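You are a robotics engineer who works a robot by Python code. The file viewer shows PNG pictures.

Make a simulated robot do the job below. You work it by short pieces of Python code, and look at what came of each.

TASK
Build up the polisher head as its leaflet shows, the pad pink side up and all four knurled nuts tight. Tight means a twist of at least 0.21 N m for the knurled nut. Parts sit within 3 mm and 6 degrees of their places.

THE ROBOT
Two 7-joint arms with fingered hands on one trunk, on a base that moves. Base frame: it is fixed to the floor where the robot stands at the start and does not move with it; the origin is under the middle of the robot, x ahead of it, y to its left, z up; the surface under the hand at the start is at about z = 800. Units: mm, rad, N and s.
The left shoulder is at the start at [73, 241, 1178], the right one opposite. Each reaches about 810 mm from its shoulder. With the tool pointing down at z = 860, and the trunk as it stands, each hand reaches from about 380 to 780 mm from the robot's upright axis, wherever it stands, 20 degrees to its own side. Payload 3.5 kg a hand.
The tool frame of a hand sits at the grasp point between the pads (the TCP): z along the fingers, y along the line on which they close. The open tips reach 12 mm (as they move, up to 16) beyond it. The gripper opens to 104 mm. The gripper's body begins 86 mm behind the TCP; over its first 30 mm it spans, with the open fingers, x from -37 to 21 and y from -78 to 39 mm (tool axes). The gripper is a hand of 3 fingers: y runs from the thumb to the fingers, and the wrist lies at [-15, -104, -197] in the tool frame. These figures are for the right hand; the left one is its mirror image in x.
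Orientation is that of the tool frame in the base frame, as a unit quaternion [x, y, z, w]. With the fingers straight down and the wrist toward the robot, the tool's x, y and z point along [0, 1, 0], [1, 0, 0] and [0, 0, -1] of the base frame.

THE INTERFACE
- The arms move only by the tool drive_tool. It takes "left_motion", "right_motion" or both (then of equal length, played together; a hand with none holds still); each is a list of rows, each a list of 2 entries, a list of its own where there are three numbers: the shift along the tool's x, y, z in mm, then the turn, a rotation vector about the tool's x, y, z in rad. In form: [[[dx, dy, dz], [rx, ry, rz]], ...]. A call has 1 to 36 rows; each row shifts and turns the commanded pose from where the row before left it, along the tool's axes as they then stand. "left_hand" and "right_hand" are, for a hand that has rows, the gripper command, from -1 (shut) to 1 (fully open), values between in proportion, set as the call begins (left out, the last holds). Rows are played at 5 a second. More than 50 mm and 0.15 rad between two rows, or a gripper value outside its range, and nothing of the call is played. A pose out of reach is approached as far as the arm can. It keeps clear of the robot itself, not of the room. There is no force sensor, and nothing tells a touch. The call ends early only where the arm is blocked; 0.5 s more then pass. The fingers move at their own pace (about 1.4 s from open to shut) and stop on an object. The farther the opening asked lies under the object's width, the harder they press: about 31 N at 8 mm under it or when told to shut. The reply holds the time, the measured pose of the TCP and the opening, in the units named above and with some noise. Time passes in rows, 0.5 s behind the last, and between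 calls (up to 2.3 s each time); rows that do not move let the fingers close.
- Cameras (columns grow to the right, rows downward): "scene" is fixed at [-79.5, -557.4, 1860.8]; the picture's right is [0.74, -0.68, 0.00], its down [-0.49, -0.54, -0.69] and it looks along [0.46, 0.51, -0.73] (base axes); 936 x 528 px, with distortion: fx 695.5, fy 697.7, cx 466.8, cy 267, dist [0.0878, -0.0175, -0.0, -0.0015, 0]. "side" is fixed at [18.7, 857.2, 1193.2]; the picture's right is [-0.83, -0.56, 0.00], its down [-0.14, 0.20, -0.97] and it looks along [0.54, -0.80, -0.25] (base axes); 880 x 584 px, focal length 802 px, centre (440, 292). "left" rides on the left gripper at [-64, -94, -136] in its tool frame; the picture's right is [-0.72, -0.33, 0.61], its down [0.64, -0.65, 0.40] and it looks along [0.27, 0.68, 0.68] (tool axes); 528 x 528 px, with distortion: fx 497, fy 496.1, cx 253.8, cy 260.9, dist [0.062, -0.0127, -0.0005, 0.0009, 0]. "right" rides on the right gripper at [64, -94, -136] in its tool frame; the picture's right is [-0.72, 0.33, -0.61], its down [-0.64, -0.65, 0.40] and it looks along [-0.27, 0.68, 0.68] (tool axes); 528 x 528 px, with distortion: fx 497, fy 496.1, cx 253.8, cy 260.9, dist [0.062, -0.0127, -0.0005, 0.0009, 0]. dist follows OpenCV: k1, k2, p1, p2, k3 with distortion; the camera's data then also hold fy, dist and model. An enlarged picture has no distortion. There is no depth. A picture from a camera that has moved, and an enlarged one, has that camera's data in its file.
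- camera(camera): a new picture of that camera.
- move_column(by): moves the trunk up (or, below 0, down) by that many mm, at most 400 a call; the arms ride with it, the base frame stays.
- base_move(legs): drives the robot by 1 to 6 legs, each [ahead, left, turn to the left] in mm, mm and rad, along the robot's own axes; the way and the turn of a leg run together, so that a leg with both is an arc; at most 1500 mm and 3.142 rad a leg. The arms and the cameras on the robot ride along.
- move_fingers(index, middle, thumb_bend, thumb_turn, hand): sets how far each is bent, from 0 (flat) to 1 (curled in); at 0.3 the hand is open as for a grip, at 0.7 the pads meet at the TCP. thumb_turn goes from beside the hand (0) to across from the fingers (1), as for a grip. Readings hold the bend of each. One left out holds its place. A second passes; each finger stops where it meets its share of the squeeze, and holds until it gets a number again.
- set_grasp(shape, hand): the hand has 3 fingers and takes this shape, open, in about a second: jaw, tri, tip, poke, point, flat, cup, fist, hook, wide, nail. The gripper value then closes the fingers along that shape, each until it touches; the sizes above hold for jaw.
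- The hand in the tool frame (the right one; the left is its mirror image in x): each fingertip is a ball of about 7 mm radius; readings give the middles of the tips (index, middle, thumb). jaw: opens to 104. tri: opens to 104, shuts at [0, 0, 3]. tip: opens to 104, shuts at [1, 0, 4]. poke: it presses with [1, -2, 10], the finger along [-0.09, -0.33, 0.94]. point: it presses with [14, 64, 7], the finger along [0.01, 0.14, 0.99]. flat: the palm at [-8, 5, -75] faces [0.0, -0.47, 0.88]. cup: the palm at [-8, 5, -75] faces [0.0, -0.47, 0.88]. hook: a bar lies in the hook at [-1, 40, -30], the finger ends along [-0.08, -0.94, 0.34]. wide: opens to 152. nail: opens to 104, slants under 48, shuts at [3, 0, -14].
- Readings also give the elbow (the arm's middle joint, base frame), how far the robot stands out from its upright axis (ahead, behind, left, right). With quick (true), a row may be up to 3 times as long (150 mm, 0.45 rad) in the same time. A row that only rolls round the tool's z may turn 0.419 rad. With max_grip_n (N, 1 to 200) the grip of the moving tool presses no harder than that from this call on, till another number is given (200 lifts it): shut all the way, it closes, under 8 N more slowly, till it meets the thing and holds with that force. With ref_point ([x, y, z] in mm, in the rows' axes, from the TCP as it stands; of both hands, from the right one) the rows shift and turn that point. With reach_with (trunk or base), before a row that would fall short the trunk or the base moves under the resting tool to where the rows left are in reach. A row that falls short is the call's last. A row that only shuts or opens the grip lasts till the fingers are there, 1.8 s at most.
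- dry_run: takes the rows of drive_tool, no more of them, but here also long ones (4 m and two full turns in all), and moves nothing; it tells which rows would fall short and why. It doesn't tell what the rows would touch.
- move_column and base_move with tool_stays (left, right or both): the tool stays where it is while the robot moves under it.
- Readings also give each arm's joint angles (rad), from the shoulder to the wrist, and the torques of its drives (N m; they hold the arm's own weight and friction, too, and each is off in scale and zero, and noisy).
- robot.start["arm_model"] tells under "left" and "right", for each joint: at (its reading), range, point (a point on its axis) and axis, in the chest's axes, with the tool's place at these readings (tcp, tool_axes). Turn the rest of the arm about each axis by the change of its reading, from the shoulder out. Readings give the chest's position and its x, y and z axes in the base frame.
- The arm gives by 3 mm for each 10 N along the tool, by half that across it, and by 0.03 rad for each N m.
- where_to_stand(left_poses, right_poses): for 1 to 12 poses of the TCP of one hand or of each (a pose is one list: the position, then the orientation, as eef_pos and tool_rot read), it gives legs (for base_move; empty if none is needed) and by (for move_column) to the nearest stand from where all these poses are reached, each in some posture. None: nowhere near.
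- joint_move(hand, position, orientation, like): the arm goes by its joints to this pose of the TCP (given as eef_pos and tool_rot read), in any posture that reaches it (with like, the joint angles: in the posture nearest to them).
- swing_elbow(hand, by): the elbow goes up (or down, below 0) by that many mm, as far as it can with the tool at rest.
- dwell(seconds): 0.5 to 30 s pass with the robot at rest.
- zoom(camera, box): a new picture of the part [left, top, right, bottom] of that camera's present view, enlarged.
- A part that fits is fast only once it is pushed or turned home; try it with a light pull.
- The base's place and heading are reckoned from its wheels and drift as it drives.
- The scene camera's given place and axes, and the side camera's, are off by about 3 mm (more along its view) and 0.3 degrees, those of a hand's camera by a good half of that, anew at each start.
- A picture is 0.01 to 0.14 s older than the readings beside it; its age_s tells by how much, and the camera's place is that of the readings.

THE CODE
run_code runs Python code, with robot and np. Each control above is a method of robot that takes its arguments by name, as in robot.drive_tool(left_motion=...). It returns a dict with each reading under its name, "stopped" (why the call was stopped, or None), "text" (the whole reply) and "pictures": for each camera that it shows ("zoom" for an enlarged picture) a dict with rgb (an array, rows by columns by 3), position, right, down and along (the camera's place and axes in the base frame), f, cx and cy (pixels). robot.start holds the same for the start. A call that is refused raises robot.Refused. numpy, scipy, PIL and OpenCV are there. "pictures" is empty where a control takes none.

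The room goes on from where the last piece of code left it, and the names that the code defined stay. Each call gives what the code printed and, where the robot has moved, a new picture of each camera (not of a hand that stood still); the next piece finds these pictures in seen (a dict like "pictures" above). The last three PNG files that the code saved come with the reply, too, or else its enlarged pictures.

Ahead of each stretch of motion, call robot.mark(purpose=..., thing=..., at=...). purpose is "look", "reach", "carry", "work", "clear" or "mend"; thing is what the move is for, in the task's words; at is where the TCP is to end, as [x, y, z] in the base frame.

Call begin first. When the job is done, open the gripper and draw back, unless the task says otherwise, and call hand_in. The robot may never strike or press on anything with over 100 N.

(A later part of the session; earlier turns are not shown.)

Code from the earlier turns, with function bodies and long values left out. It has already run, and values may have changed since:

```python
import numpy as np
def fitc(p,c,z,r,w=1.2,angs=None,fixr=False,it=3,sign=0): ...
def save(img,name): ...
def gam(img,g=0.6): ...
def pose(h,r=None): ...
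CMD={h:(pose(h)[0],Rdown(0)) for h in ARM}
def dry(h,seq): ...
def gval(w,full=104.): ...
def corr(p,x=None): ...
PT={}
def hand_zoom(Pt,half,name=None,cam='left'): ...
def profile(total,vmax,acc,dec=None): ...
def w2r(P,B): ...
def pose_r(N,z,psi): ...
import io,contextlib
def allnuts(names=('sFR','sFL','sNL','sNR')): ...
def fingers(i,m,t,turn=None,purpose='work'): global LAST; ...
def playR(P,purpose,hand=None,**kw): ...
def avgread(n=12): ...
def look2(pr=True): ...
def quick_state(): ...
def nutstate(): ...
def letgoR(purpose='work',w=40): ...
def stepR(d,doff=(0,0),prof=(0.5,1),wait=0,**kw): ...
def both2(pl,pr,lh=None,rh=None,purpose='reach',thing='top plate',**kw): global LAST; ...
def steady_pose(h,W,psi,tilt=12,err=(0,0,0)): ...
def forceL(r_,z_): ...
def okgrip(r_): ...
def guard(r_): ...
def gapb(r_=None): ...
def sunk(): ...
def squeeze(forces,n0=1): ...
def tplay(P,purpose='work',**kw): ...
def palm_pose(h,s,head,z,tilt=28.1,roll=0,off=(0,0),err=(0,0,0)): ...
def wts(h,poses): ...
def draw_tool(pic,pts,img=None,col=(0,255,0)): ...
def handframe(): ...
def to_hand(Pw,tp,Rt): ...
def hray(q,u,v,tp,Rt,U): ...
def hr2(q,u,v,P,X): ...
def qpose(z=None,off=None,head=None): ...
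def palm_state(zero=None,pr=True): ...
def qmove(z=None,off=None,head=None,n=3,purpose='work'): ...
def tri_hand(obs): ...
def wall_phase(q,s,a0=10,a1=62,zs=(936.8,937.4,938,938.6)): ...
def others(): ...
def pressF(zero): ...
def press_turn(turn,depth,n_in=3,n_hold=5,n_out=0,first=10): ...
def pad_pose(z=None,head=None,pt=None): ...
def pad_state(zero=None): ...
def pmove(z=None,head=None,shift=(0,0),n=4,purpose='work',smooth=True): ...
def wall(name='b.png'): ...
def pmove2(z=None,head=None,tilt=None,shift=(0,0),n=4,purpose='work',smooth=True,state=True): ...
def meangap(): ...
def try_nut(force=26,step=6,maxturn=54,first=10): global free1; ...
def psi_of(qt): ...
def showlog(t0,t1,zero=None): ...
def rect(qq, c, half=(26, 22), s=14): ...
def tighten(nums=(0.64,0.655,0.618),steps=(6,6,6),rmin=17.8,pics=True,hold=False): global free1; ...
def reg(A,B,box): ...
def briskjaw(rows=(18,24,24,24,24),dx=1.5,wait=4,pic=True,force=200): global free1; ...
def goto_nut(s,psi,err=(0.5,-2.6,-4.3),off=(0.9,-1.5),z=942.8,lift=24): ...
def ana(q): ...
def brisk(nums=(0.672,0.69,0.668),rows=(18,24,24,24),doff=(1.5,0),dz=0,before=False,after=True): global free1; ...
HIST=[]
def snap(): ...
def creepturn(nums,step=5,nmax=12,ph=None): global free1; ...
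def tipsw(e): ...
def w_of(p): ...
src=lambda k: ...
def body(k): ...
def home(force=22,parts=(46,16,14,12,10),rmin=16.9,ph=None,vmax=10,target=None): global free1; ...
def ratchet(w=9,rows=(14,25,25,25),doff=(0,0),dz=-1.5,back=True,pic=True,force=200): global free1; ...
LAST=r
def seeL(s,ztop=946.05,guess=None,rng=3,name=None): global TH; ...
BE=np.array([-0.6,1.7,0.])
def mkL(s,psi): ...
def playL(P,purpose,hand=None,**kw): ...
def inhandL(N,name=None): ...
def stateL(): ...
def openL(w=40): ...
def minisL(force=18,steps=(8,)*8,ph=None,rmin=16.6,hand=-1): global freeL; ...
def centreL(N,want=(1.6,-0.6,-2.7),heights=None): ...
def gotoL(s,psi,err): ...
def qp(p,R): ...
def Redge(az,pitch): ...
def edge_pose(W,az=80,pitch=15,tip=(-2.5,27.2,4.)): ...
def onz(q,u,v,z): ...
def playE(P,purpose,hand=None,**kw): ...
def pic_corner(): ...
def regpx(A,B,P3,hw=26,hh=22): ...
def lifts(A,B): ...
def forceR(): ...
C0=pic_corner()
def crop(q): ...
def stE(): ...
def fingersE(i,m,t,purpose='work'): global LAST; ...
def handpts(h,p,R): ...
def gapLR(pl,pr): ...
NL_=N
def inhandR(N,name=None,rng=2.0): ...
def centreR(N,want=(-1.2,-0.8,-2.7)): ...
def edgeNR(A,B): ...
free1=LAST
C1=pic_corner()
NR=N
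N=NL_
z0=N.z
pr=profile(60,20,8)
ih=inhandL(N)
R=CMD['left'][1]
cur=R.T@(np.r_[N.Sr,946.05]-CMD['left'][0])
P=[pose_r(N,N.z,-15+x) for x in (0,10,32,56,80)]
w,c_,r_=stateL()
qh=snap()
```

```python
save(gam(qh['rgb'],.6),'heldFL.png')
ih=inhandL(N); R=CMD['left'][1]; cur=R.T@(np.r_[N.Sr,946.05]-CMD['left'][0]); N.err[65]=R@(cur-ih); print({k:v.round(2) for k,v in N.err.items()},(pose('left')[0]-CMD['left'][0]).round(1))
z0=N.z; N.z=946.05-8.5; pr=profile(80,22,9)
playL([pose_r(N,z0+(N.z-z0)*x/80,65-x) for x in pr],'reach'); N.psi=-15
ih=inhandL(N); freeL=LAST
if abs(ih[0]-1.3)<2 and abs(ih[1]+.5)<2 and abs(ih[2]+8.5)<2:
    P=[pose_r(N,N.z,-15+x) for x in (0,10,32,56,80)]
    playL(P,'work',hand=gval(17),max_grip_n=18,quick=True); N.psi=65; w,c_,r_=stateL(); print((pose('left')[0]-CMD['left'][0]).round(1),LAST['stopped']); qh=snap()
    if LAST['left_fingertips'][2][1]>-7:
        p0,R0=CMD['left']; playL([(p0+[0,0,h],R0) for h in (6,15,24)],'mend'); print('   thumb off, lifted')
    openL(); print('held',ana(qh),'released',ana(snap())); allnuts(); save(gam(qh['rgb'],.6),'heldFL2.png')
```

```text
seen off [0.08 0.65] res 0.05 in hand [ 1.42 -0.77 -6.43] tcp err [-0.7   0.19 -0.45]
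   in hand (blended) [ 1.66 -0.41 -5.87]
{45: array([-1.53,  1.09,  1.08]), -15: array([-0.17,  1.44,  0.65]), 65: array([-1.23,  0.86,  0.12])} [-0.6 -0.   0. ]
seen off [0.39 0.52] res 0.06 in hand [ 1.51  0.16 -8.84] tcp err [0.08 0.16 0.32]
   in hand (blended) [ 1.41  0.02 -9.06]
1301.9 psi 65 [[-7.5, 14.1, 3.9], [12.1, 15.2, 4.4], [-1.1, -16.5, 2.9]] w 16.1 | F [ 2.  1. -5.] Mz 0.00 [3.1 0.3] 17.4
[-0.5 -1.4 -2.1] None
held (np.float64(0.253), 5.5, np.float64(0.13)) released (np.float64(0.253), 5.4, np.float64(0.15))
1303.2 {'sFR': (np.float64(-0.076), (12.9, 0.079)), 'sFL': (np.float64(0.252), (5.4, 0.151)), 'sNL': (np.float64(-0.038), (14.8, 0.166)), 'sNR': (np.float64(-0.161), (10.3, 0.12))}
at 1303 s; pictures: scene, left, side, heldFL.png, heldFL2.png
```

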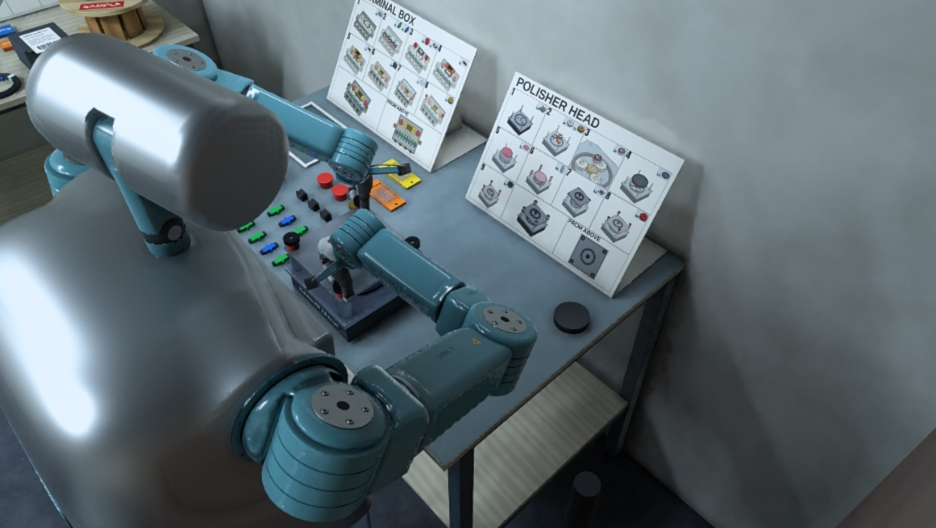

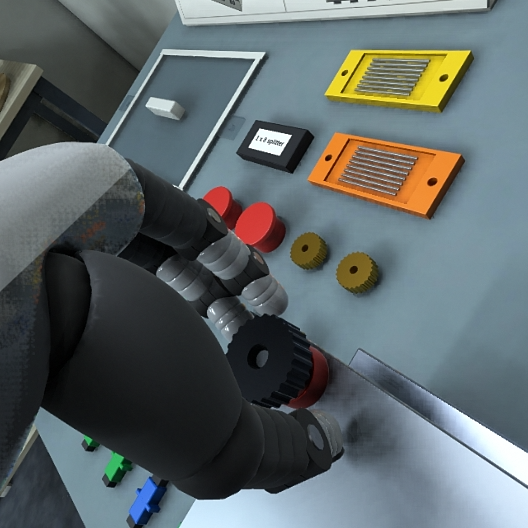

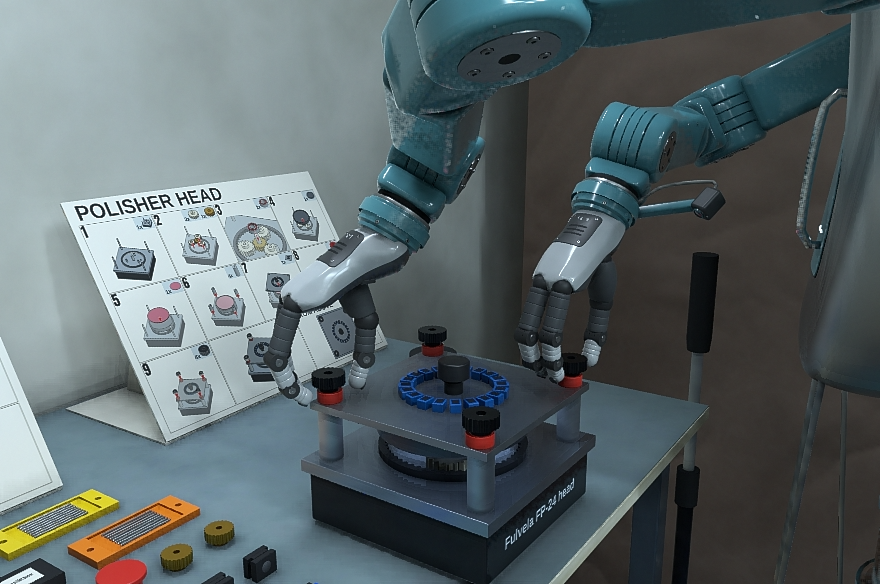

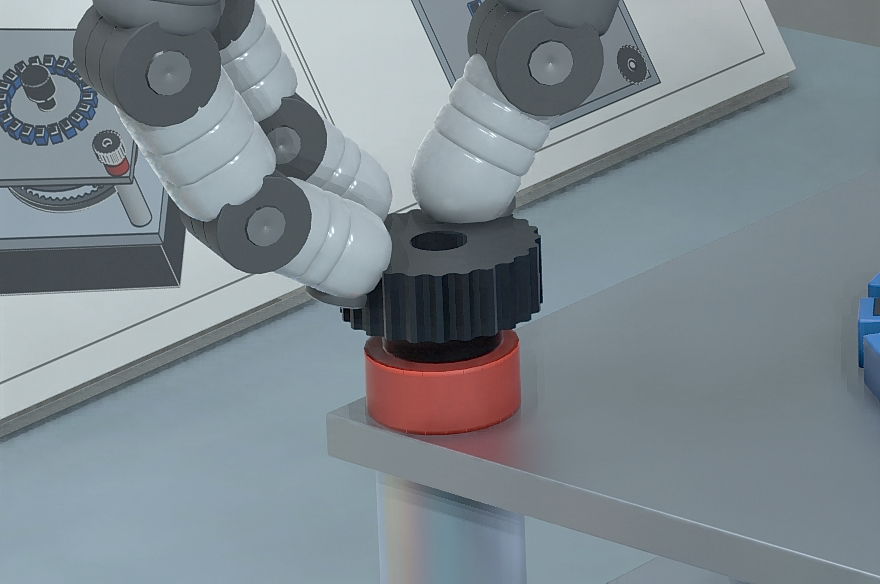

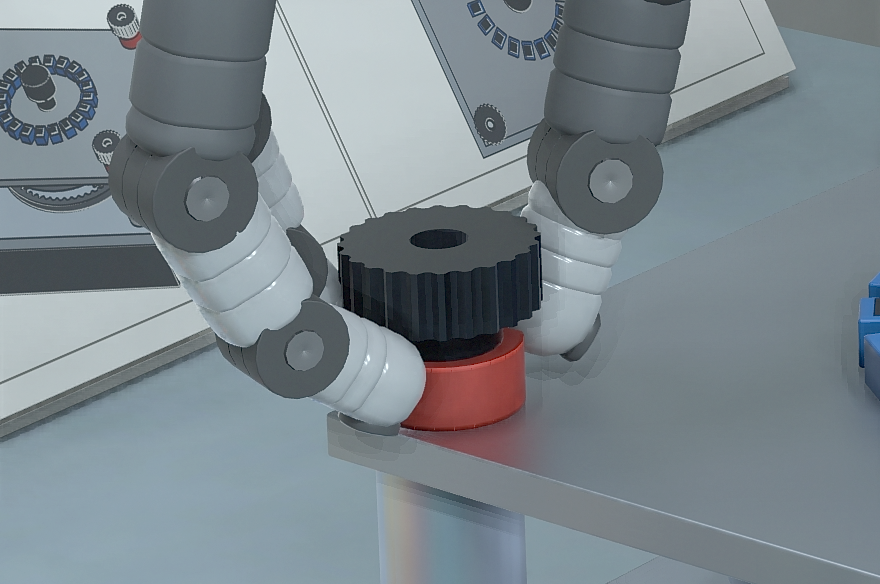

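```python
NL_=N; N=NR
def recentre(N,h,want):
    ih=(inhandL(N) if h=='left' else inhandR(N,rng=3.0)); R=CMD[h][1]; cur=R.T@(np.r_[N.Sr,946.05]-CMD[h][0]); N.err[N.psi]=R@(cur-ih); N.off=np.array(want[:2],float); N.z=946.05+want[2]; print('   err',{k:v.round(1).tolist() for k,v in N.err.items()})
def minisR(force=18,steps=(6,)*3,ph=None,rmin=16.4,hand=-1,keep=False):
    global free1
    free1=LAST; S_=[]; tot=0; idle=0
    playR([pose_r(N,N.z,N.psi)]*3,'work',hand=hand,max_grip_n=force,quiet=True); w,c_,r_=quick_state(); ok=True
    for d in (0,)+tuple(steps):
        if d: playR([pose_r(N,N.z,N.psi-d*t) for t in (.3,.75,1)],'work',quiet=True); N.psi-=d; w,c_,r_=quick_state()
        S_.append(snap())
        if r_<rmin or abs(c_[0]+2)>5 or w[2]>14: print('   grip gave'); ok=False; break
    if LAST['right_fingertips'][2][1]>-7:
        p0,R0=CMD['right']; playR([(p0+[0,0,h],R0) for h in (6,15,24)],'mend',quiet=True); print('   thumb off, lifted')
    if not(keep and ok): letgoR(); S_.append(snap())
    for q in S_:
        a=ana(q); g=(ph-a[1]+4)%15-4; tot+=g; ph=a[1]; print('       ',tuple(map(float,a)),'step %.1f gain %.1f'%(g,tot))
    HIST.append((N.name,LAST['clock'],S_)); return S_
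recentre(N,'right',(-1.5,-0.6,-3.2))
S_=minisR(force=20,steps=(7,7,7),ph=10.2,hand=gval(15)); allnuts()
```

```text
seen off [-1.15 -1.47] in hand [ 0.2   0.01 -4.59] blended [-0.18  0.57 -3.7 ]
   err {10: [-0.1, -0.3, 1.5], 76: [0.7, -1.9, 0.3]}
STOPPED clock: 1304.8
left_eef_pos: [480.0, 350.9, 937.0]
left_tool_rot: [0.216, 0.976, -0.003, 0.0]
left_gripper_width: 38.8
left_shape: jaw
left_bend: [0.54, 0.55, 0.55, 1.0]
left_fingertips: [[-6.0, 26.6, 4.1], [10.1, 27.1, 4.5], [-0.1, -28.0, 3.9]]
left_joint angles: [1.468, 0.899, -1.869, 1.792, 0.813, -1.541, 2.217]
left_joint torques: [12.09, 0.88, 2.87, 0.38, -0.58, -0.11, 0.09]
left_elbow: [252.2, 455.1, 1247.8]
right_eef_pos: [313.6, 199.8, 954.7]
right_tool_rot: [0.119, 0.993, 0.007, -0.001]
right_gripper_width: 12.2
right_shape: jaw
right_bend: [0.72, 0.71, 0.75, 1.0]
right_fingertips: [[7.1, 3.1, 0.6], [-11.4, 8.3, 0.8], [-1.1, 6.3, -5.3]]
right_joint angles: [1.157, -0.089, -1.587, 1.599, 0.853, -0.993, 0.407]
right_joint torques: [8.31, -1.07, 7.24, 4.49, -0.44, 0.45, 0.05]
right_elbow: [308.0, -188.6, 1152.6]
right joints allow a turn about the tool's z of: [1.047, -1.222]
trunk travel left (down, up): [-387.0, 367.0]
robot x, y, heading: [1.1, -0.6, -0.008]
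stands out: [513.0, 240.0, 531.0, 297.0]
chest position: [24.7, -0.4, 1291.5]
chest axes: [[0.9976, -0.0097, -0.0681], [0.0097, 1.0, -0.0002], [0.0681, -0.0005, 0.9977]]
stopped in row 3 (right hand): the arm was blocked; the commanded pose is now the measured one
right t 1304.8 pos [313.6 199.8 954.7] err [-1.72  2.01 12.16] yaw 76.3 roterr(mrad) [14.1  0.3  5.8] w 12.2 stopped stopped in row 3 (right hand): the arm was blocked; the commanded pose is now the measured one
   q [1.157, -0.089, -1.587, 1.599, 0.853, -0.993, 0.407] tq [8.31, -1.07, 7.24, 4.49, -0.44, 0.45, 0.05] tips [[7.1, 3.1, 0.6], [-11.4, 8.3, 0.8], [-1.1, 6.3, -5.3]] chest [24.7, -0.4, 1291.5]
Traceback (most recent call last):
  File "code242", line 4, in playR
    robot.mark(purpose=purpose,thing='knurled nut',at=r2w(P[-1][0]).tolist()); r=play('right',P,hand,**kw)
                                                                                 ~~~~^^^^^^^^^^^^^^^^^^^^^
  File "code25", line 15, in play
    r=_play(h,poses,hand,quiet,**kw)
  File "code129", line 4, in _play
    r=_play0(h,poses,hand,quiet,**kw); LOG.append({**{k:v for k,v in r.items() if k not in('pictures','text')},'cmd':CMD[h],'hand':hand}); return r
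  File "code17", line 44, in play
    print('STOPPED',r['text']); report(h); raise RuntimeError('stopped')
                                           ^^^^^^^^^^^^^^^^^^^^^^^^^^^^^
RuntimeError: stopped
at 1305 s; pictures: scene, right, side, 4916_zoom.png
```

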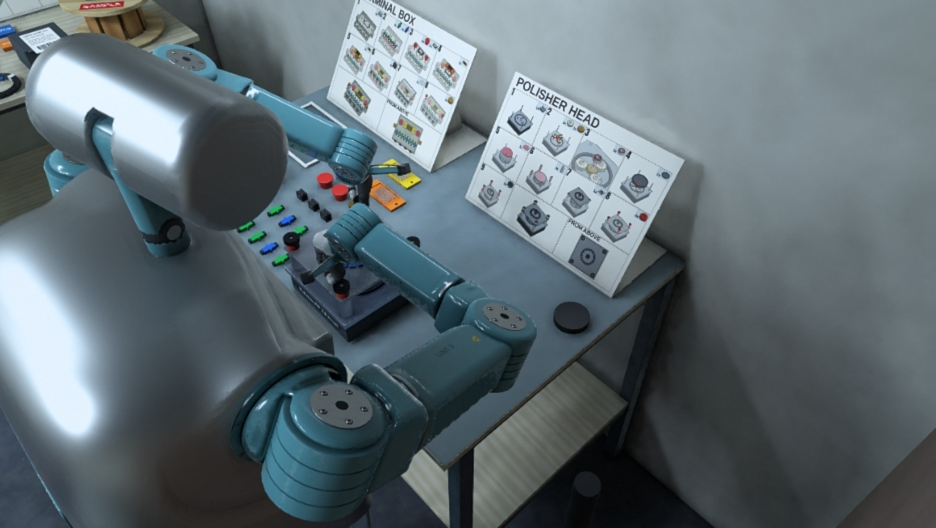

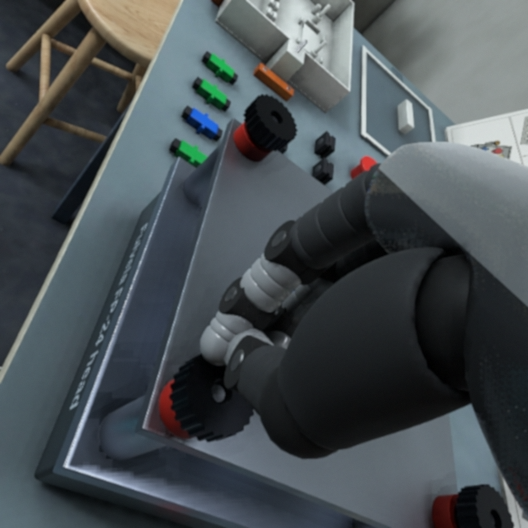

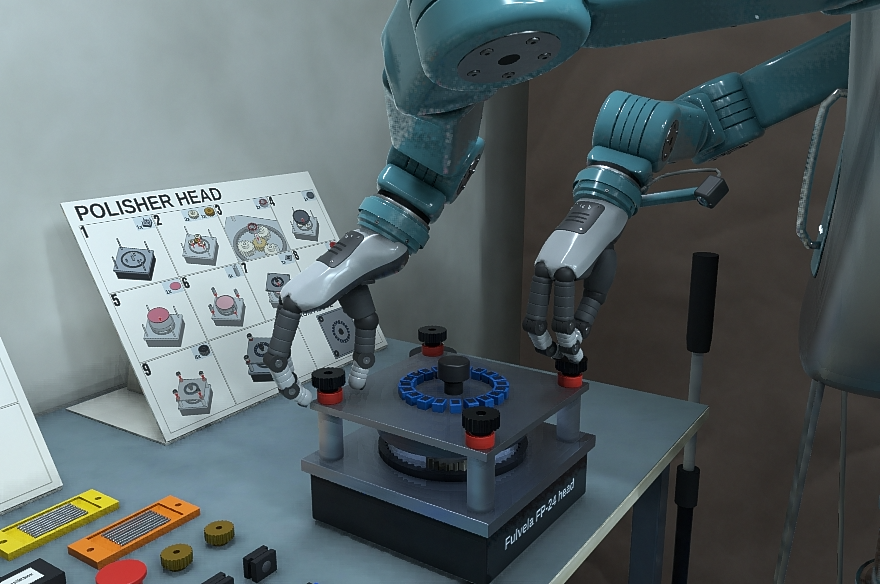

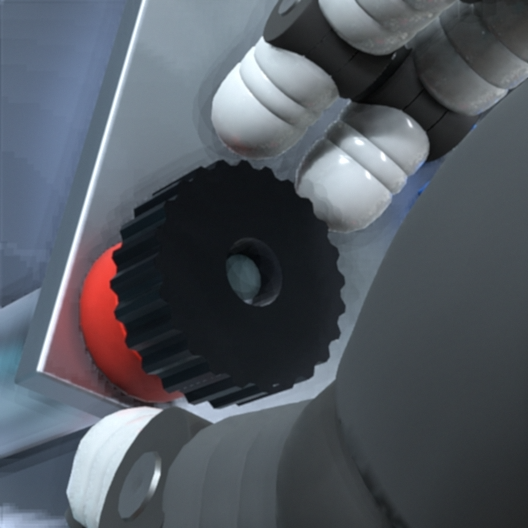

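```python
CMD['right']=pose('right'); p0,R0=CMD['right']
playR([(p0+[0,0,h],R0) for h in (4,9,12)],'mend',quiet=True)
N.psi=70; N.z=946.05-8.5; N.off=np.array([-1.3,-0.5]); b=pose_r(N,N.z+21,70)
playR([(p0+[0,0,12],R0),((p0+[0,0,12]+b[0])/2,R0),b],'mend',hand=gval(40),max_grip_n=200,quiet=True)
allnuts()
ih=centreR(N,want=(-1.3,-0.5,-8.5)); print(ana(snap()))
```

```text
1307.5 {'sFR': (np.float64(-0.078), (13.6, 0.076)), 'sFL': (np.float64(0.247), (5.4, 0.146)), 'sNL': (np.float64(-0.037), (14.8, 0.164)), 'sNR': (np.float64(-0.151), (10.5, 0.11))}
   seen off [-0.77 -0.3 ] in hand [-1.85 -1.11 11.36] blended [-2.02 -0.86 11.75]
   err [ 0.03 -1.2  -0.34]
   seen off [-1.51 -0.48] in hand [ -0.44  -0.55 -10.31] blended [-0.76 -0.08 -9.59]
(np.float64(-0.155), 10.3, np.float64(0.12))
at 1309 s; pictures: scene, right, side, 4941_zoom.png, 4945_zoom.png, 4946_zoom.png
```

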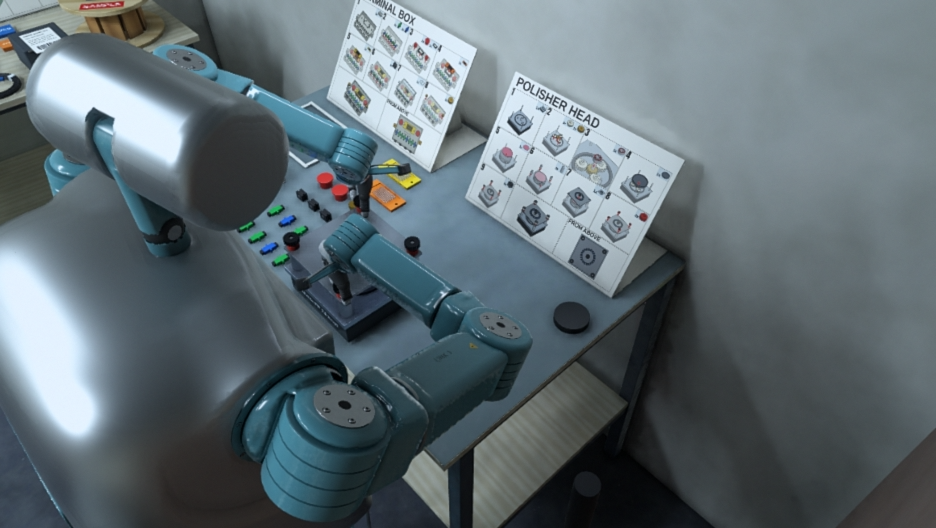

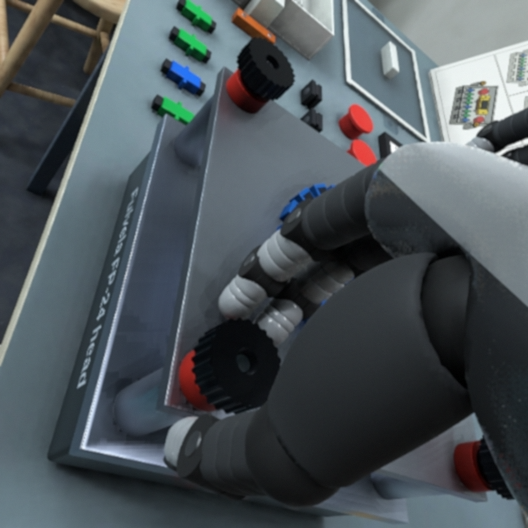

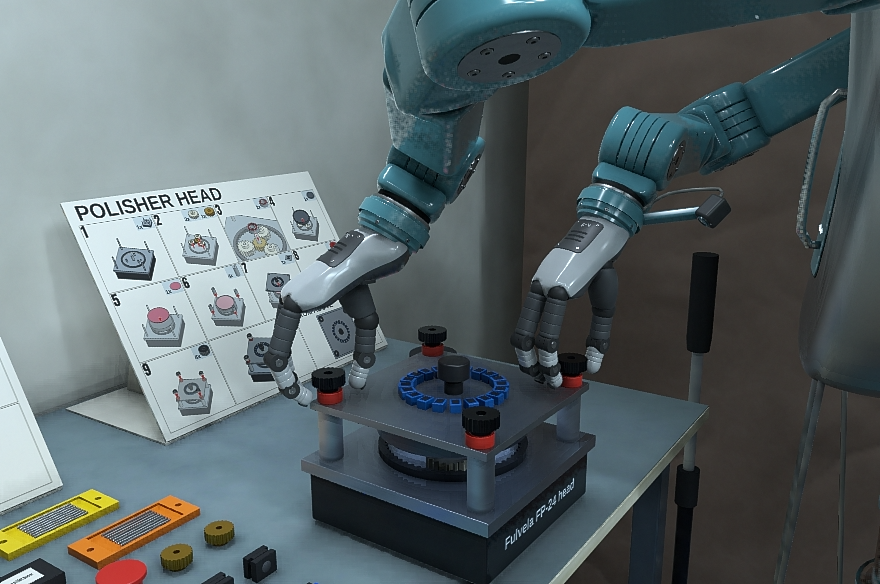

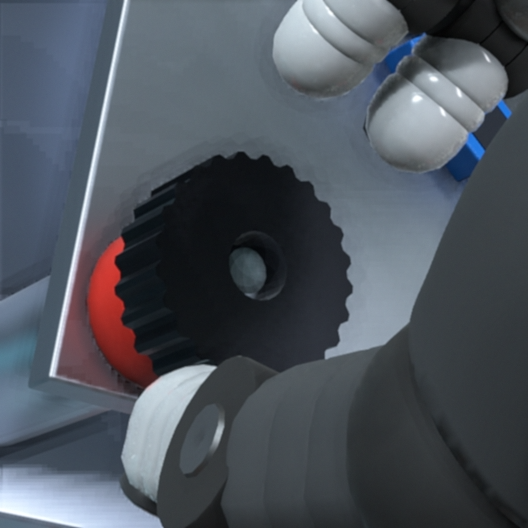

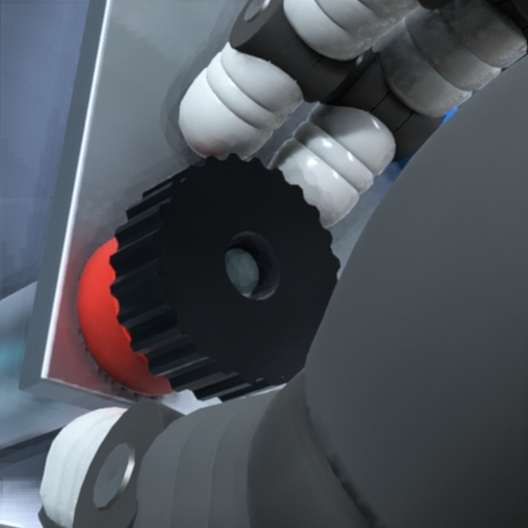

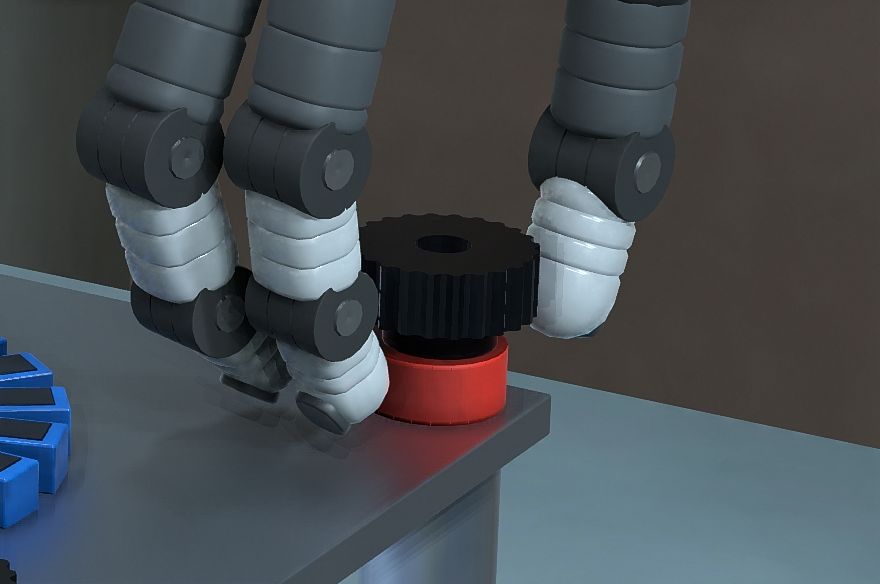

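```python
def strokeH(h,angles,w=16,force=20,quick=True,dz=0,release=True):
    """close while turning; angles are hand angles from the present one, + is clockwise"""
    global freeL,free1
    freeL=free1=LAST; pl=(lambda *a,**k: playL(*a,**k)) if h=='left' else (lambda *a,**k: playR(*a,quiet=True,**k))
    psi0=N.psi; n=len(angles); P=[pose_r(N,N.z+dz*min(1,(i+1)/3),psi0-x) for i,x in enumerate(angles)]; S_={}; blocked=False
    kw={'quick':True} if quick else {}
    if w is not None: kw.update(hand=(gval(w) if w>0 else -1),max_grip_n=force)
    try:
        with contextlib.redirect_stdout(io.StringIO()): pl(P,'work',**kw)
        N.psi=psi0-angles[-1]
    except RuntimeError as e:
        print('!!',e,LAST.get('stopped')); blocked=True
        if 'stopped' in str(e):
            CMD[h]=pose(h); R=CMD[h][1]; N.psi=round(float(np.degrees(np.arctan2(R[1,1],R[0,1]))))
        else: raise
    w_,c_,r_=stateL() if h=='left' else quick_state(); R=CMD[h][1]; d=pose(h)[0]-CMD[h][0]; print('   pose error (tool xy, up)',(R.T@d)[:2].round(1),round(d[2],1))
    S_['held']=snap(); off=LAST[h+'_fingertips'][2][1]>-7
    if off or blocked:
        p0,R0=CMD[h]; up=max(6,946.05+16-p0[2]); pl([(p0+[0,0,up*t],R0) for t in (.25,.62,1)],'mend'); print('   thumb off or blocked, lifted'); release=True
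    if release: pl([CMD[h]],'work',hand=gval(40),max_grip_n=200); S_['released']=snap()
    print('   ',{k:tuple(map(float,ana(v))) for k,v in S_.items()}); HIST.append((N.name,LAST['clock'],S_)); return S_
S_=strokeH('right',(0,8,26,48,66),w=15,force=22); allnuts(); save(gam(S_['held']['rgb'],.6),'held.png')
```

```text
1311.5 psi 4 [0.63, 0.64, 0.64] [[5.8, 15.4, 4.1], [-10.7, 15.1, 3.7], [-3.1, -18.0, 2.7]] w 15.9 | F [ 1.9  2.6 -2.6] Mz -0.09 circle [-2.2 -0.4] 17.7
   pose error (tool xy, up) [-2.5 -0.1] -2.4
    {'held': (-0.282, 5.7, 0.11), 'released': (-0.143, 5.8, 0.12)}
1312.9 {'sFR': (np.float64(-0.076), (14.6, 0.08)), 'sFL': (np.float64(0.254), (5.4, 0.151)), 'sNL': (np.float64(-0.039), (14.8, 0.167)), 'sNR': (np.float64(-0.148), (5.8, 0.129))}
at 1313 s; pictures: scene, right, side, held.png
```

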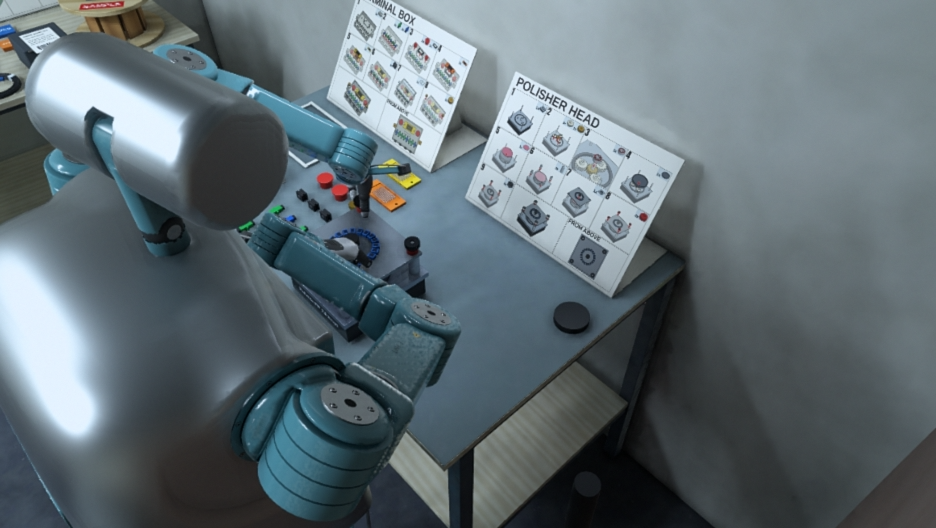

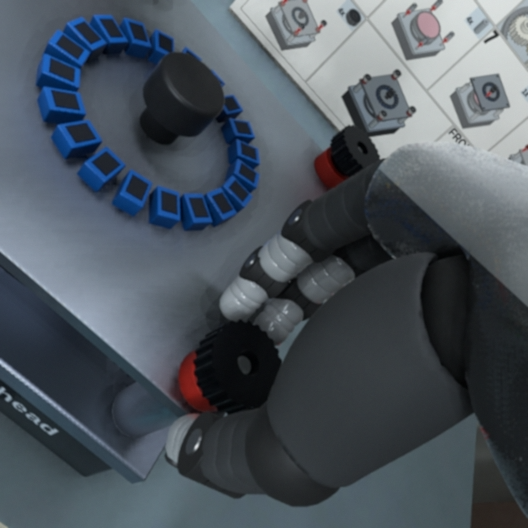

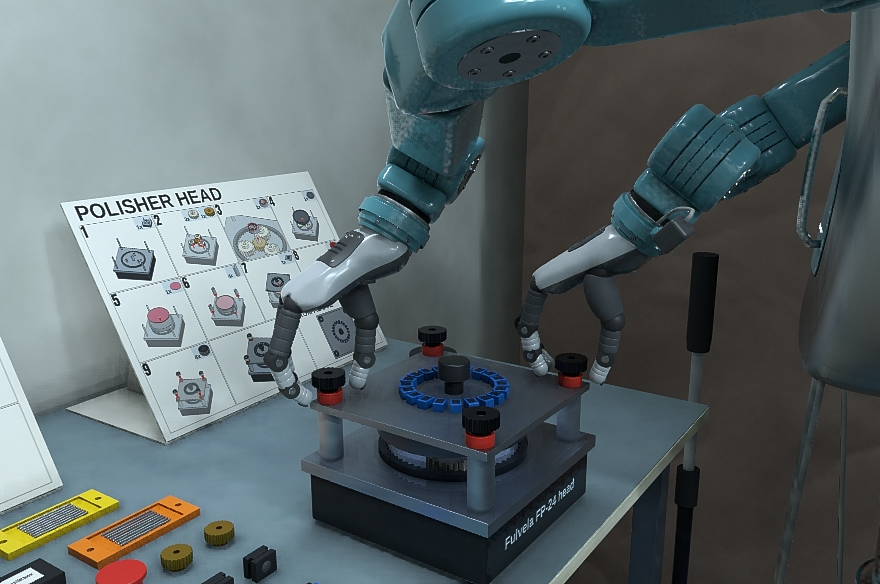

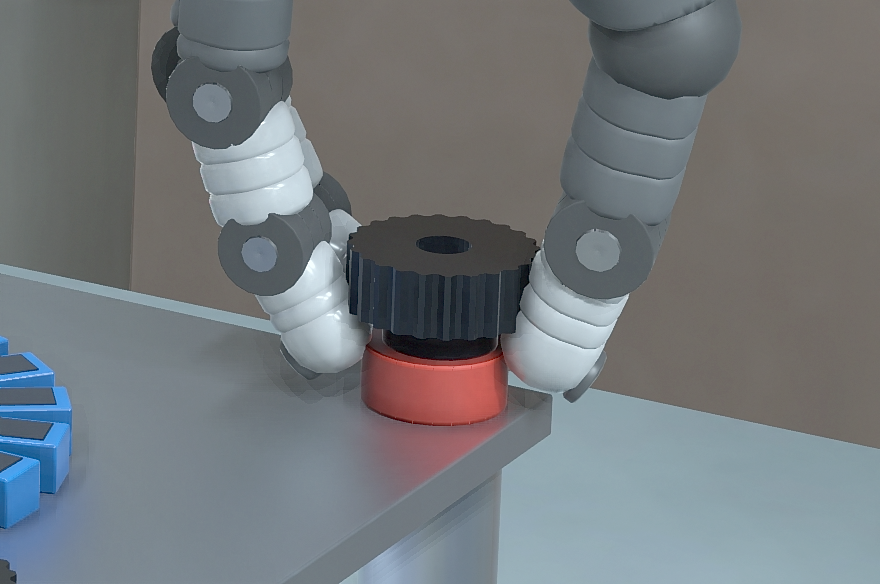

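```python
def windH(h,psi1,z=None):
    z0=N.z; z=z0 if z is None else z; psi0=N.psi; T=psi1-psi0; pr=profile(abs(T),22,9)
    P=[pose_r(N,z0+(z-z0)*x/abs(T),psi0+np.sign(T)*x) for x in pr]
    (playL(P,'work') if h=='left' else playR(P,'work',quiet=True)); N.psi=psi1; N.z=z
recentre(N,'right',(-1.3,-0.5,-8.5)); N.err[70]=N.err[70]+np.array([0,0,-1.0])
windH('right',70,946.05-7.8); print(inhandR(N,rng=3.0))
S_=strokeH('right',(0,6,22,44,62),w=9,force=31); allnuts(); save(gam(S_['held']['rgb'],.6),'held.png')
```

```text
seen off [-1.31 -1.49] in hand [-1.87  0.03 -8.79] blended [-1.95  0.15 -8.6 ]
   err {70: [0.0, -1.2, -0.3], 4: [-0.7, -0.6, -0.4]}
   seen off [-1.28 -1.25] in hand [-0.53 -1.4  -9.28] blended [-0.9  -0.85 -8.42]
[-0.9  -0.85 -8.42]
1317.4 psi 8 [0.63, 0.65, 0.67] [[5.0, 13.7, 4.6], [-11.5, 13.3, 4.9], [-3.1, -16.7, 4.0]] w 8.1 | F [ 0.7  2.4 -4.3] Mz 0.02 circle [-2.9 -0.5] 16.2
   pose error (tool xy, up) [-2.2 -0.6] -2.6
    {'held': (0.233, 3.1, 0.11), 'released': (0.365, 3.3, 0.15)}
1318.7 {'sFR': (np.float64(0.017), (0.3, 0.124)), 'sFL': (np.float64(0.04), (6.3, 0.072)), 'sNL': (np.float64(0.282), (6.6, 0.031)), 'sNR': (np.float64(0.355), (3.2, 0.156))}
at 1319 s; pictures: scene, right, side, held.png
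```

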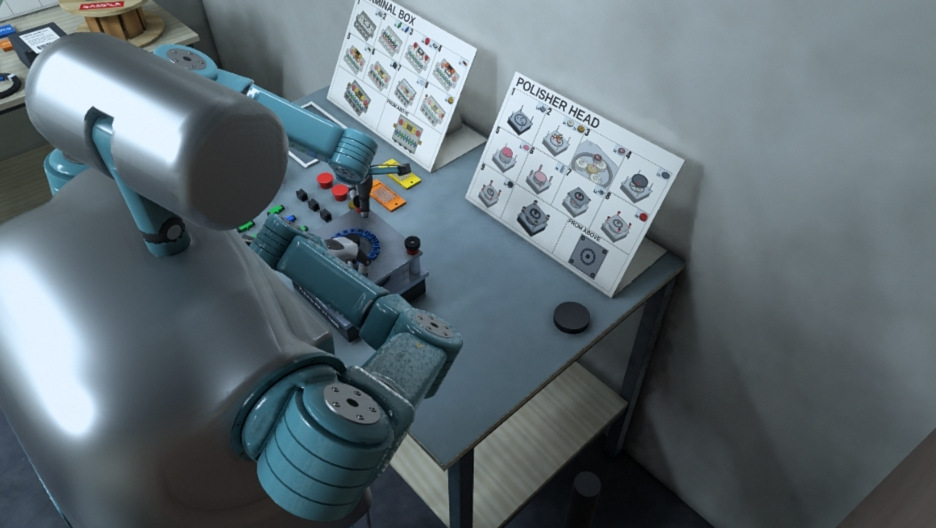

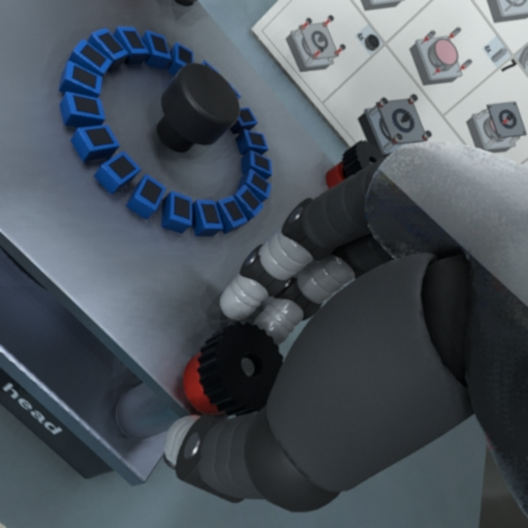

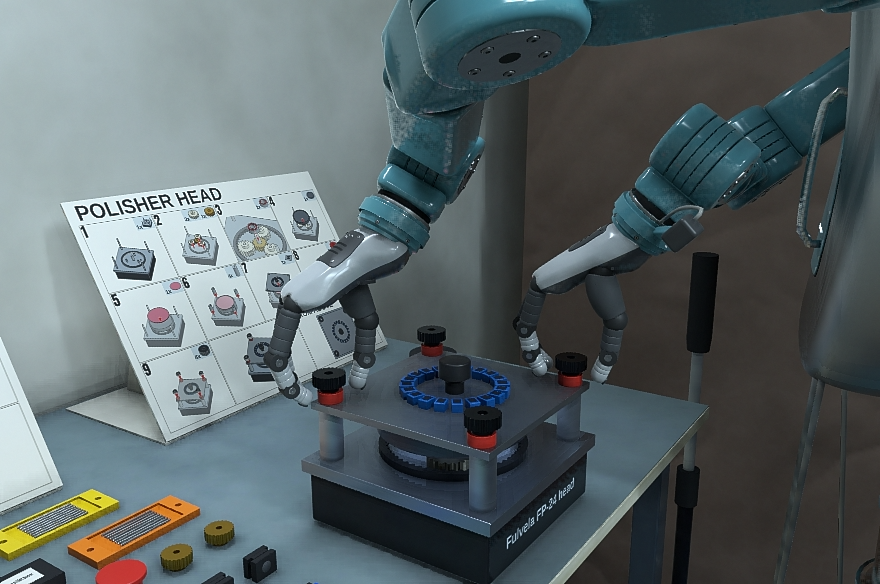

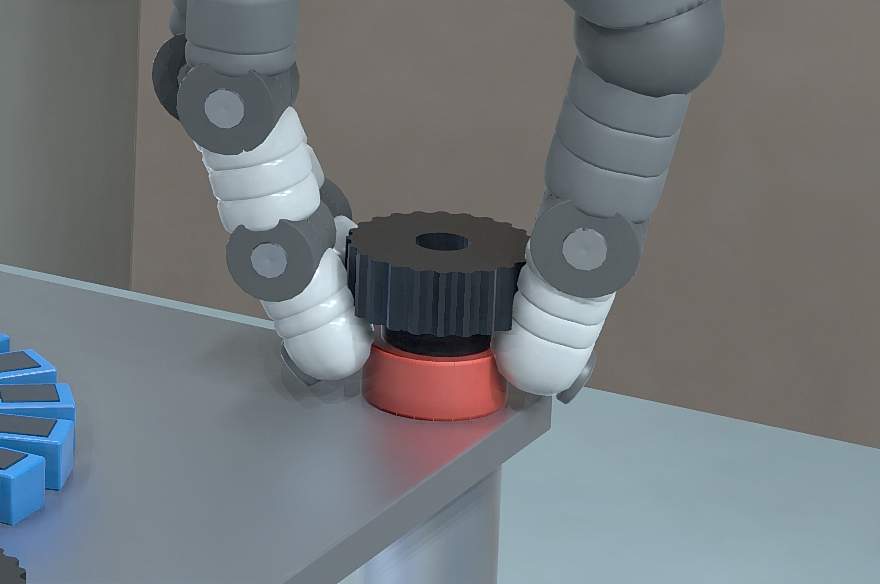

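```python
GREF={'sFR':-0.077,'sFL':0.253,'sNL':-0.038,'sNR':-0.148}; HEADROT=0.
def locate(s,z):
    S=PT[s]; q=corr(hand_zoom(np.r_[S[:2],938.1],22,None,'side')); best=None
    for dx in (-3,-1.5,0,1.5,3):
        for dy in (-3,-1.5,0,1.5,3):
            with contextlib.redirect_stdout(io.StringIO()): cc,rr,res=fitc(q,np.r_[S[:2]+[dx,dy],z],z,4.35,w=1.5,fixr=True)
            if best is None or res<best[1]: best=(cc,res)
    return best
def relocate(use=('sFR','sFL','sNL','sNR'),apply=True):
    global HEADROT
    A_=np.array([PT[s][:2] for s in use]); L_=[locate(s,946.2+GREF[s]) for s in use]; B_=np.array([l[0][:2] for l in L_])
    a,b=A_-A_.mean(0),B_-B_.mean(0); th=np.arctan2((a[:,0]*b[:,1]-a[:,1]*b[:,0]).sum(),(a*b).sum()); R2=np.array([[np.cos(th),-np.sin(th)],[np.sin(th),np.cos(th)]])
    print('shift',(B_.mean(0)-A_.mean(0)).round(2),'turn %.2f deg'%np.degrees(th),'fit',[round(l[1],2) for l in L_],'res',(b-a@R2.T).round(2).tolist())
    if apply:
        for s in GREF: PT[s][:2]=B_.mean(0)+R2@(PT[s][:2]-A_.mean(0))
        HEADROT+=np.degrees(th)
        for M in (NR,NL_,N): M.S=PT[M.name]; M.Sr=w2r(np.r_[PT[M.name][:2],946.05],BE)[:2]
print({s:PT[s].round(2) for s in GREF})
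relocate(); print({s:PT[s].round(2) for s in GREF}); allnuts(); print({k:ana(v) for k,v in S_.items()},HEADROT)
```

```text
{'sFR': array([477.78, 191.64, 943.36]), 'sFL': array([479.22, 351.47, 943.36]), 'sNL': array([319.19, 353.04, 943.36]), 'sNR': array([317.8 , 193.17, 943.36])}
shift [-0.08 -0.64] turn 0.43 deg fit [np.float64(0.07), np.float64(0.06), np.float64(0.05), np.float64(0.07)] res [[-0.13, -0.09], [-0.13, 0.11], [0.15, 0.04], [0.11, -0.06]]
{'sFR': array([478.32, 191.6 , 943.36]), 'sFL': array([478.54, 351.44, 943.36]), 'sNL': array([318.5 , 351.8 , 943.36]), 'sNR': array([318.33, 191.92, 943.36])}
1318.7 {'sFR': (np.float64(-0.092), (0.8, 0.143)), 'sFL': (np.float64(0.181), (5.8, 0.165)), 'sNL': (np.float64(-0.029), (0.5, 0.171)), 'sNR': (np.float64(-0.085), (3.1, 0.156))}
{'held': (np.float64(-0.227), 3.1, np.float64(0.12)), 'released': (np.float64(-0.093), 3.2, np.float64(0.16))} 0.43389795198762227
at 1319 s; pictures: 5019_zoom.png, 5021_zoom.png, 5023_zoom.png
```

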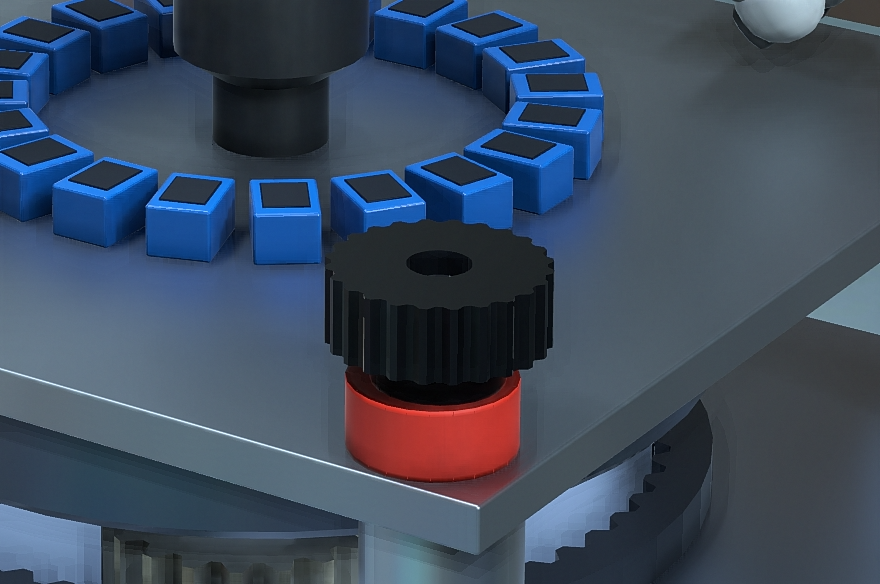

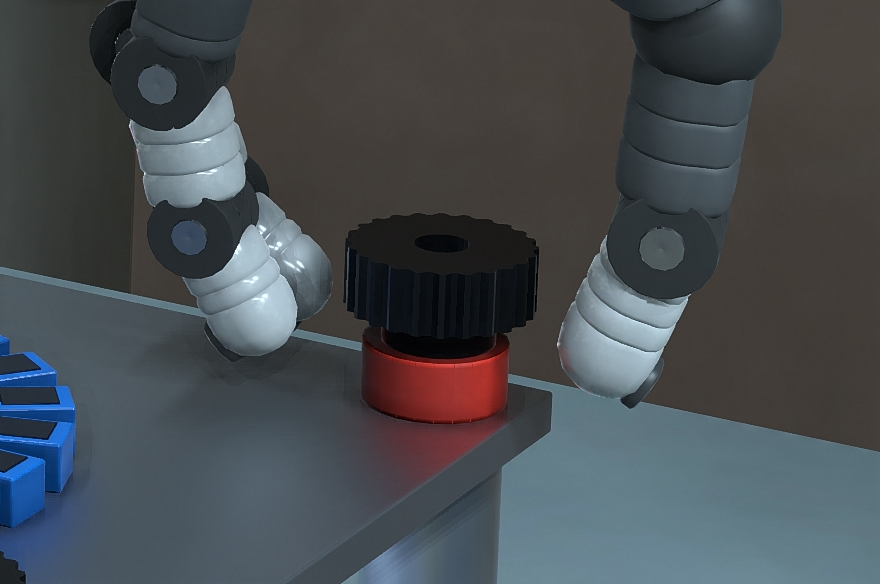

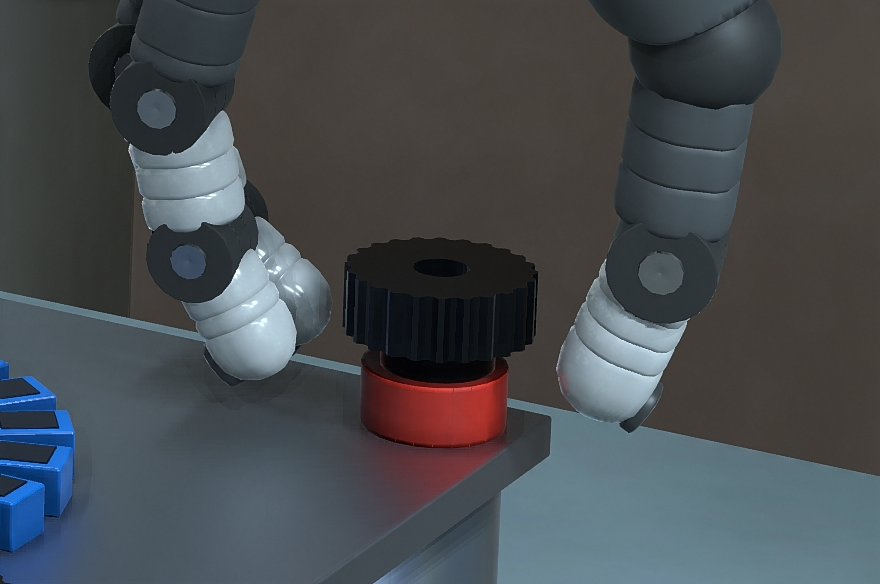

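```python
GREF.update(sFR=-0.092,sFL=0.181,sNL=-0.029,sNR=-0.088)
def perr(h): R=CMD[h][1]; d=pose(h)[0]-CMD[h][0]; return np.r_[(R.T@d)[:2],d[2]].round(1)
print('free error',perr('right'))
recentre(N,'right',(-2.3,-0.5,-7.5)); N.err.pop(4,None); N.err[70]=N.err[70]+np.array([0,0,-0.4])
N.z=946.05-8.4
windH('right',100,946.05-7.5); print('free error',perr('right')); recentre(N,'right',(-2.3,-0.5,-7.5))
S_=strokeH('right',(0,6,22,44,66,86),w=13,force=31); print('free error',perr('right')); relocate(apply=False); allnuts(); save(gam(S_['held']['rgb'],.6),'held.png')
```

```text
free error [-0.4 -1.1 -1.6]
   seen off [ 0.84 -0.86] in hand [-3.22  0.55 -8.56] blended [-2.98  0.2  -9.11]
   err {70: [0.0, -1.2, -1.3], 4: [-0.7, -0.6, -0.4], 8: [-1.1, -0.4, -1.8]}
free error [ 1.5 -1.3 -0.6]
   seen off [ 0.26 -0.29] in hand [-3.   -0.58 -7.05] blended [-3.03 -0.53 -6.97]
   err {70: [0.0, -1.2, -1.7], 8: [-1.1, -0.4, -1.8], 100: [-0.7, -1.3, -1.2]}
1322.7 psi 14 [0.66, 0.64, 0.64] [[6.2, 13.3, 4.1], [-11.0, 14.8, 3.9], [1.1, -16.8, 2.6]] w 13.4 | F [-2.1  1.3  7.7] Mz -0.05 circle [-3.7 -0.5] 17.0
   pose error (tool xy, up) [ 1.6 -2. ] 2.4
    {'held': (-0.203, 4.1, 0.07), 'released': (-0.097, 4.1, 0.16)}
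free error [-1.  -0.8 -1. ]
shift [0.01 0.05] turn -0.03 deg fit [np.float64(0.06), np.float64(0.05), np.float64(0.03), np.float64(0.08)] res [[-0.03, 0.04], [-0.07, -0.04], [0.07, -0.02], [0.03, 0.02]]
1324.2 {'sFR': (np.float64(-0.088), (1.3, 0.144)), 'sFL': (np.float64(0.18), (5.8, 0.164)), 'sNL': (np.float64(-0.03), (0.6, 0.169)), 'sNR': (np.float64(-0.096), (4.2, 0.157))}
at 1324 s; pictures: scene, right, side, held.png
```

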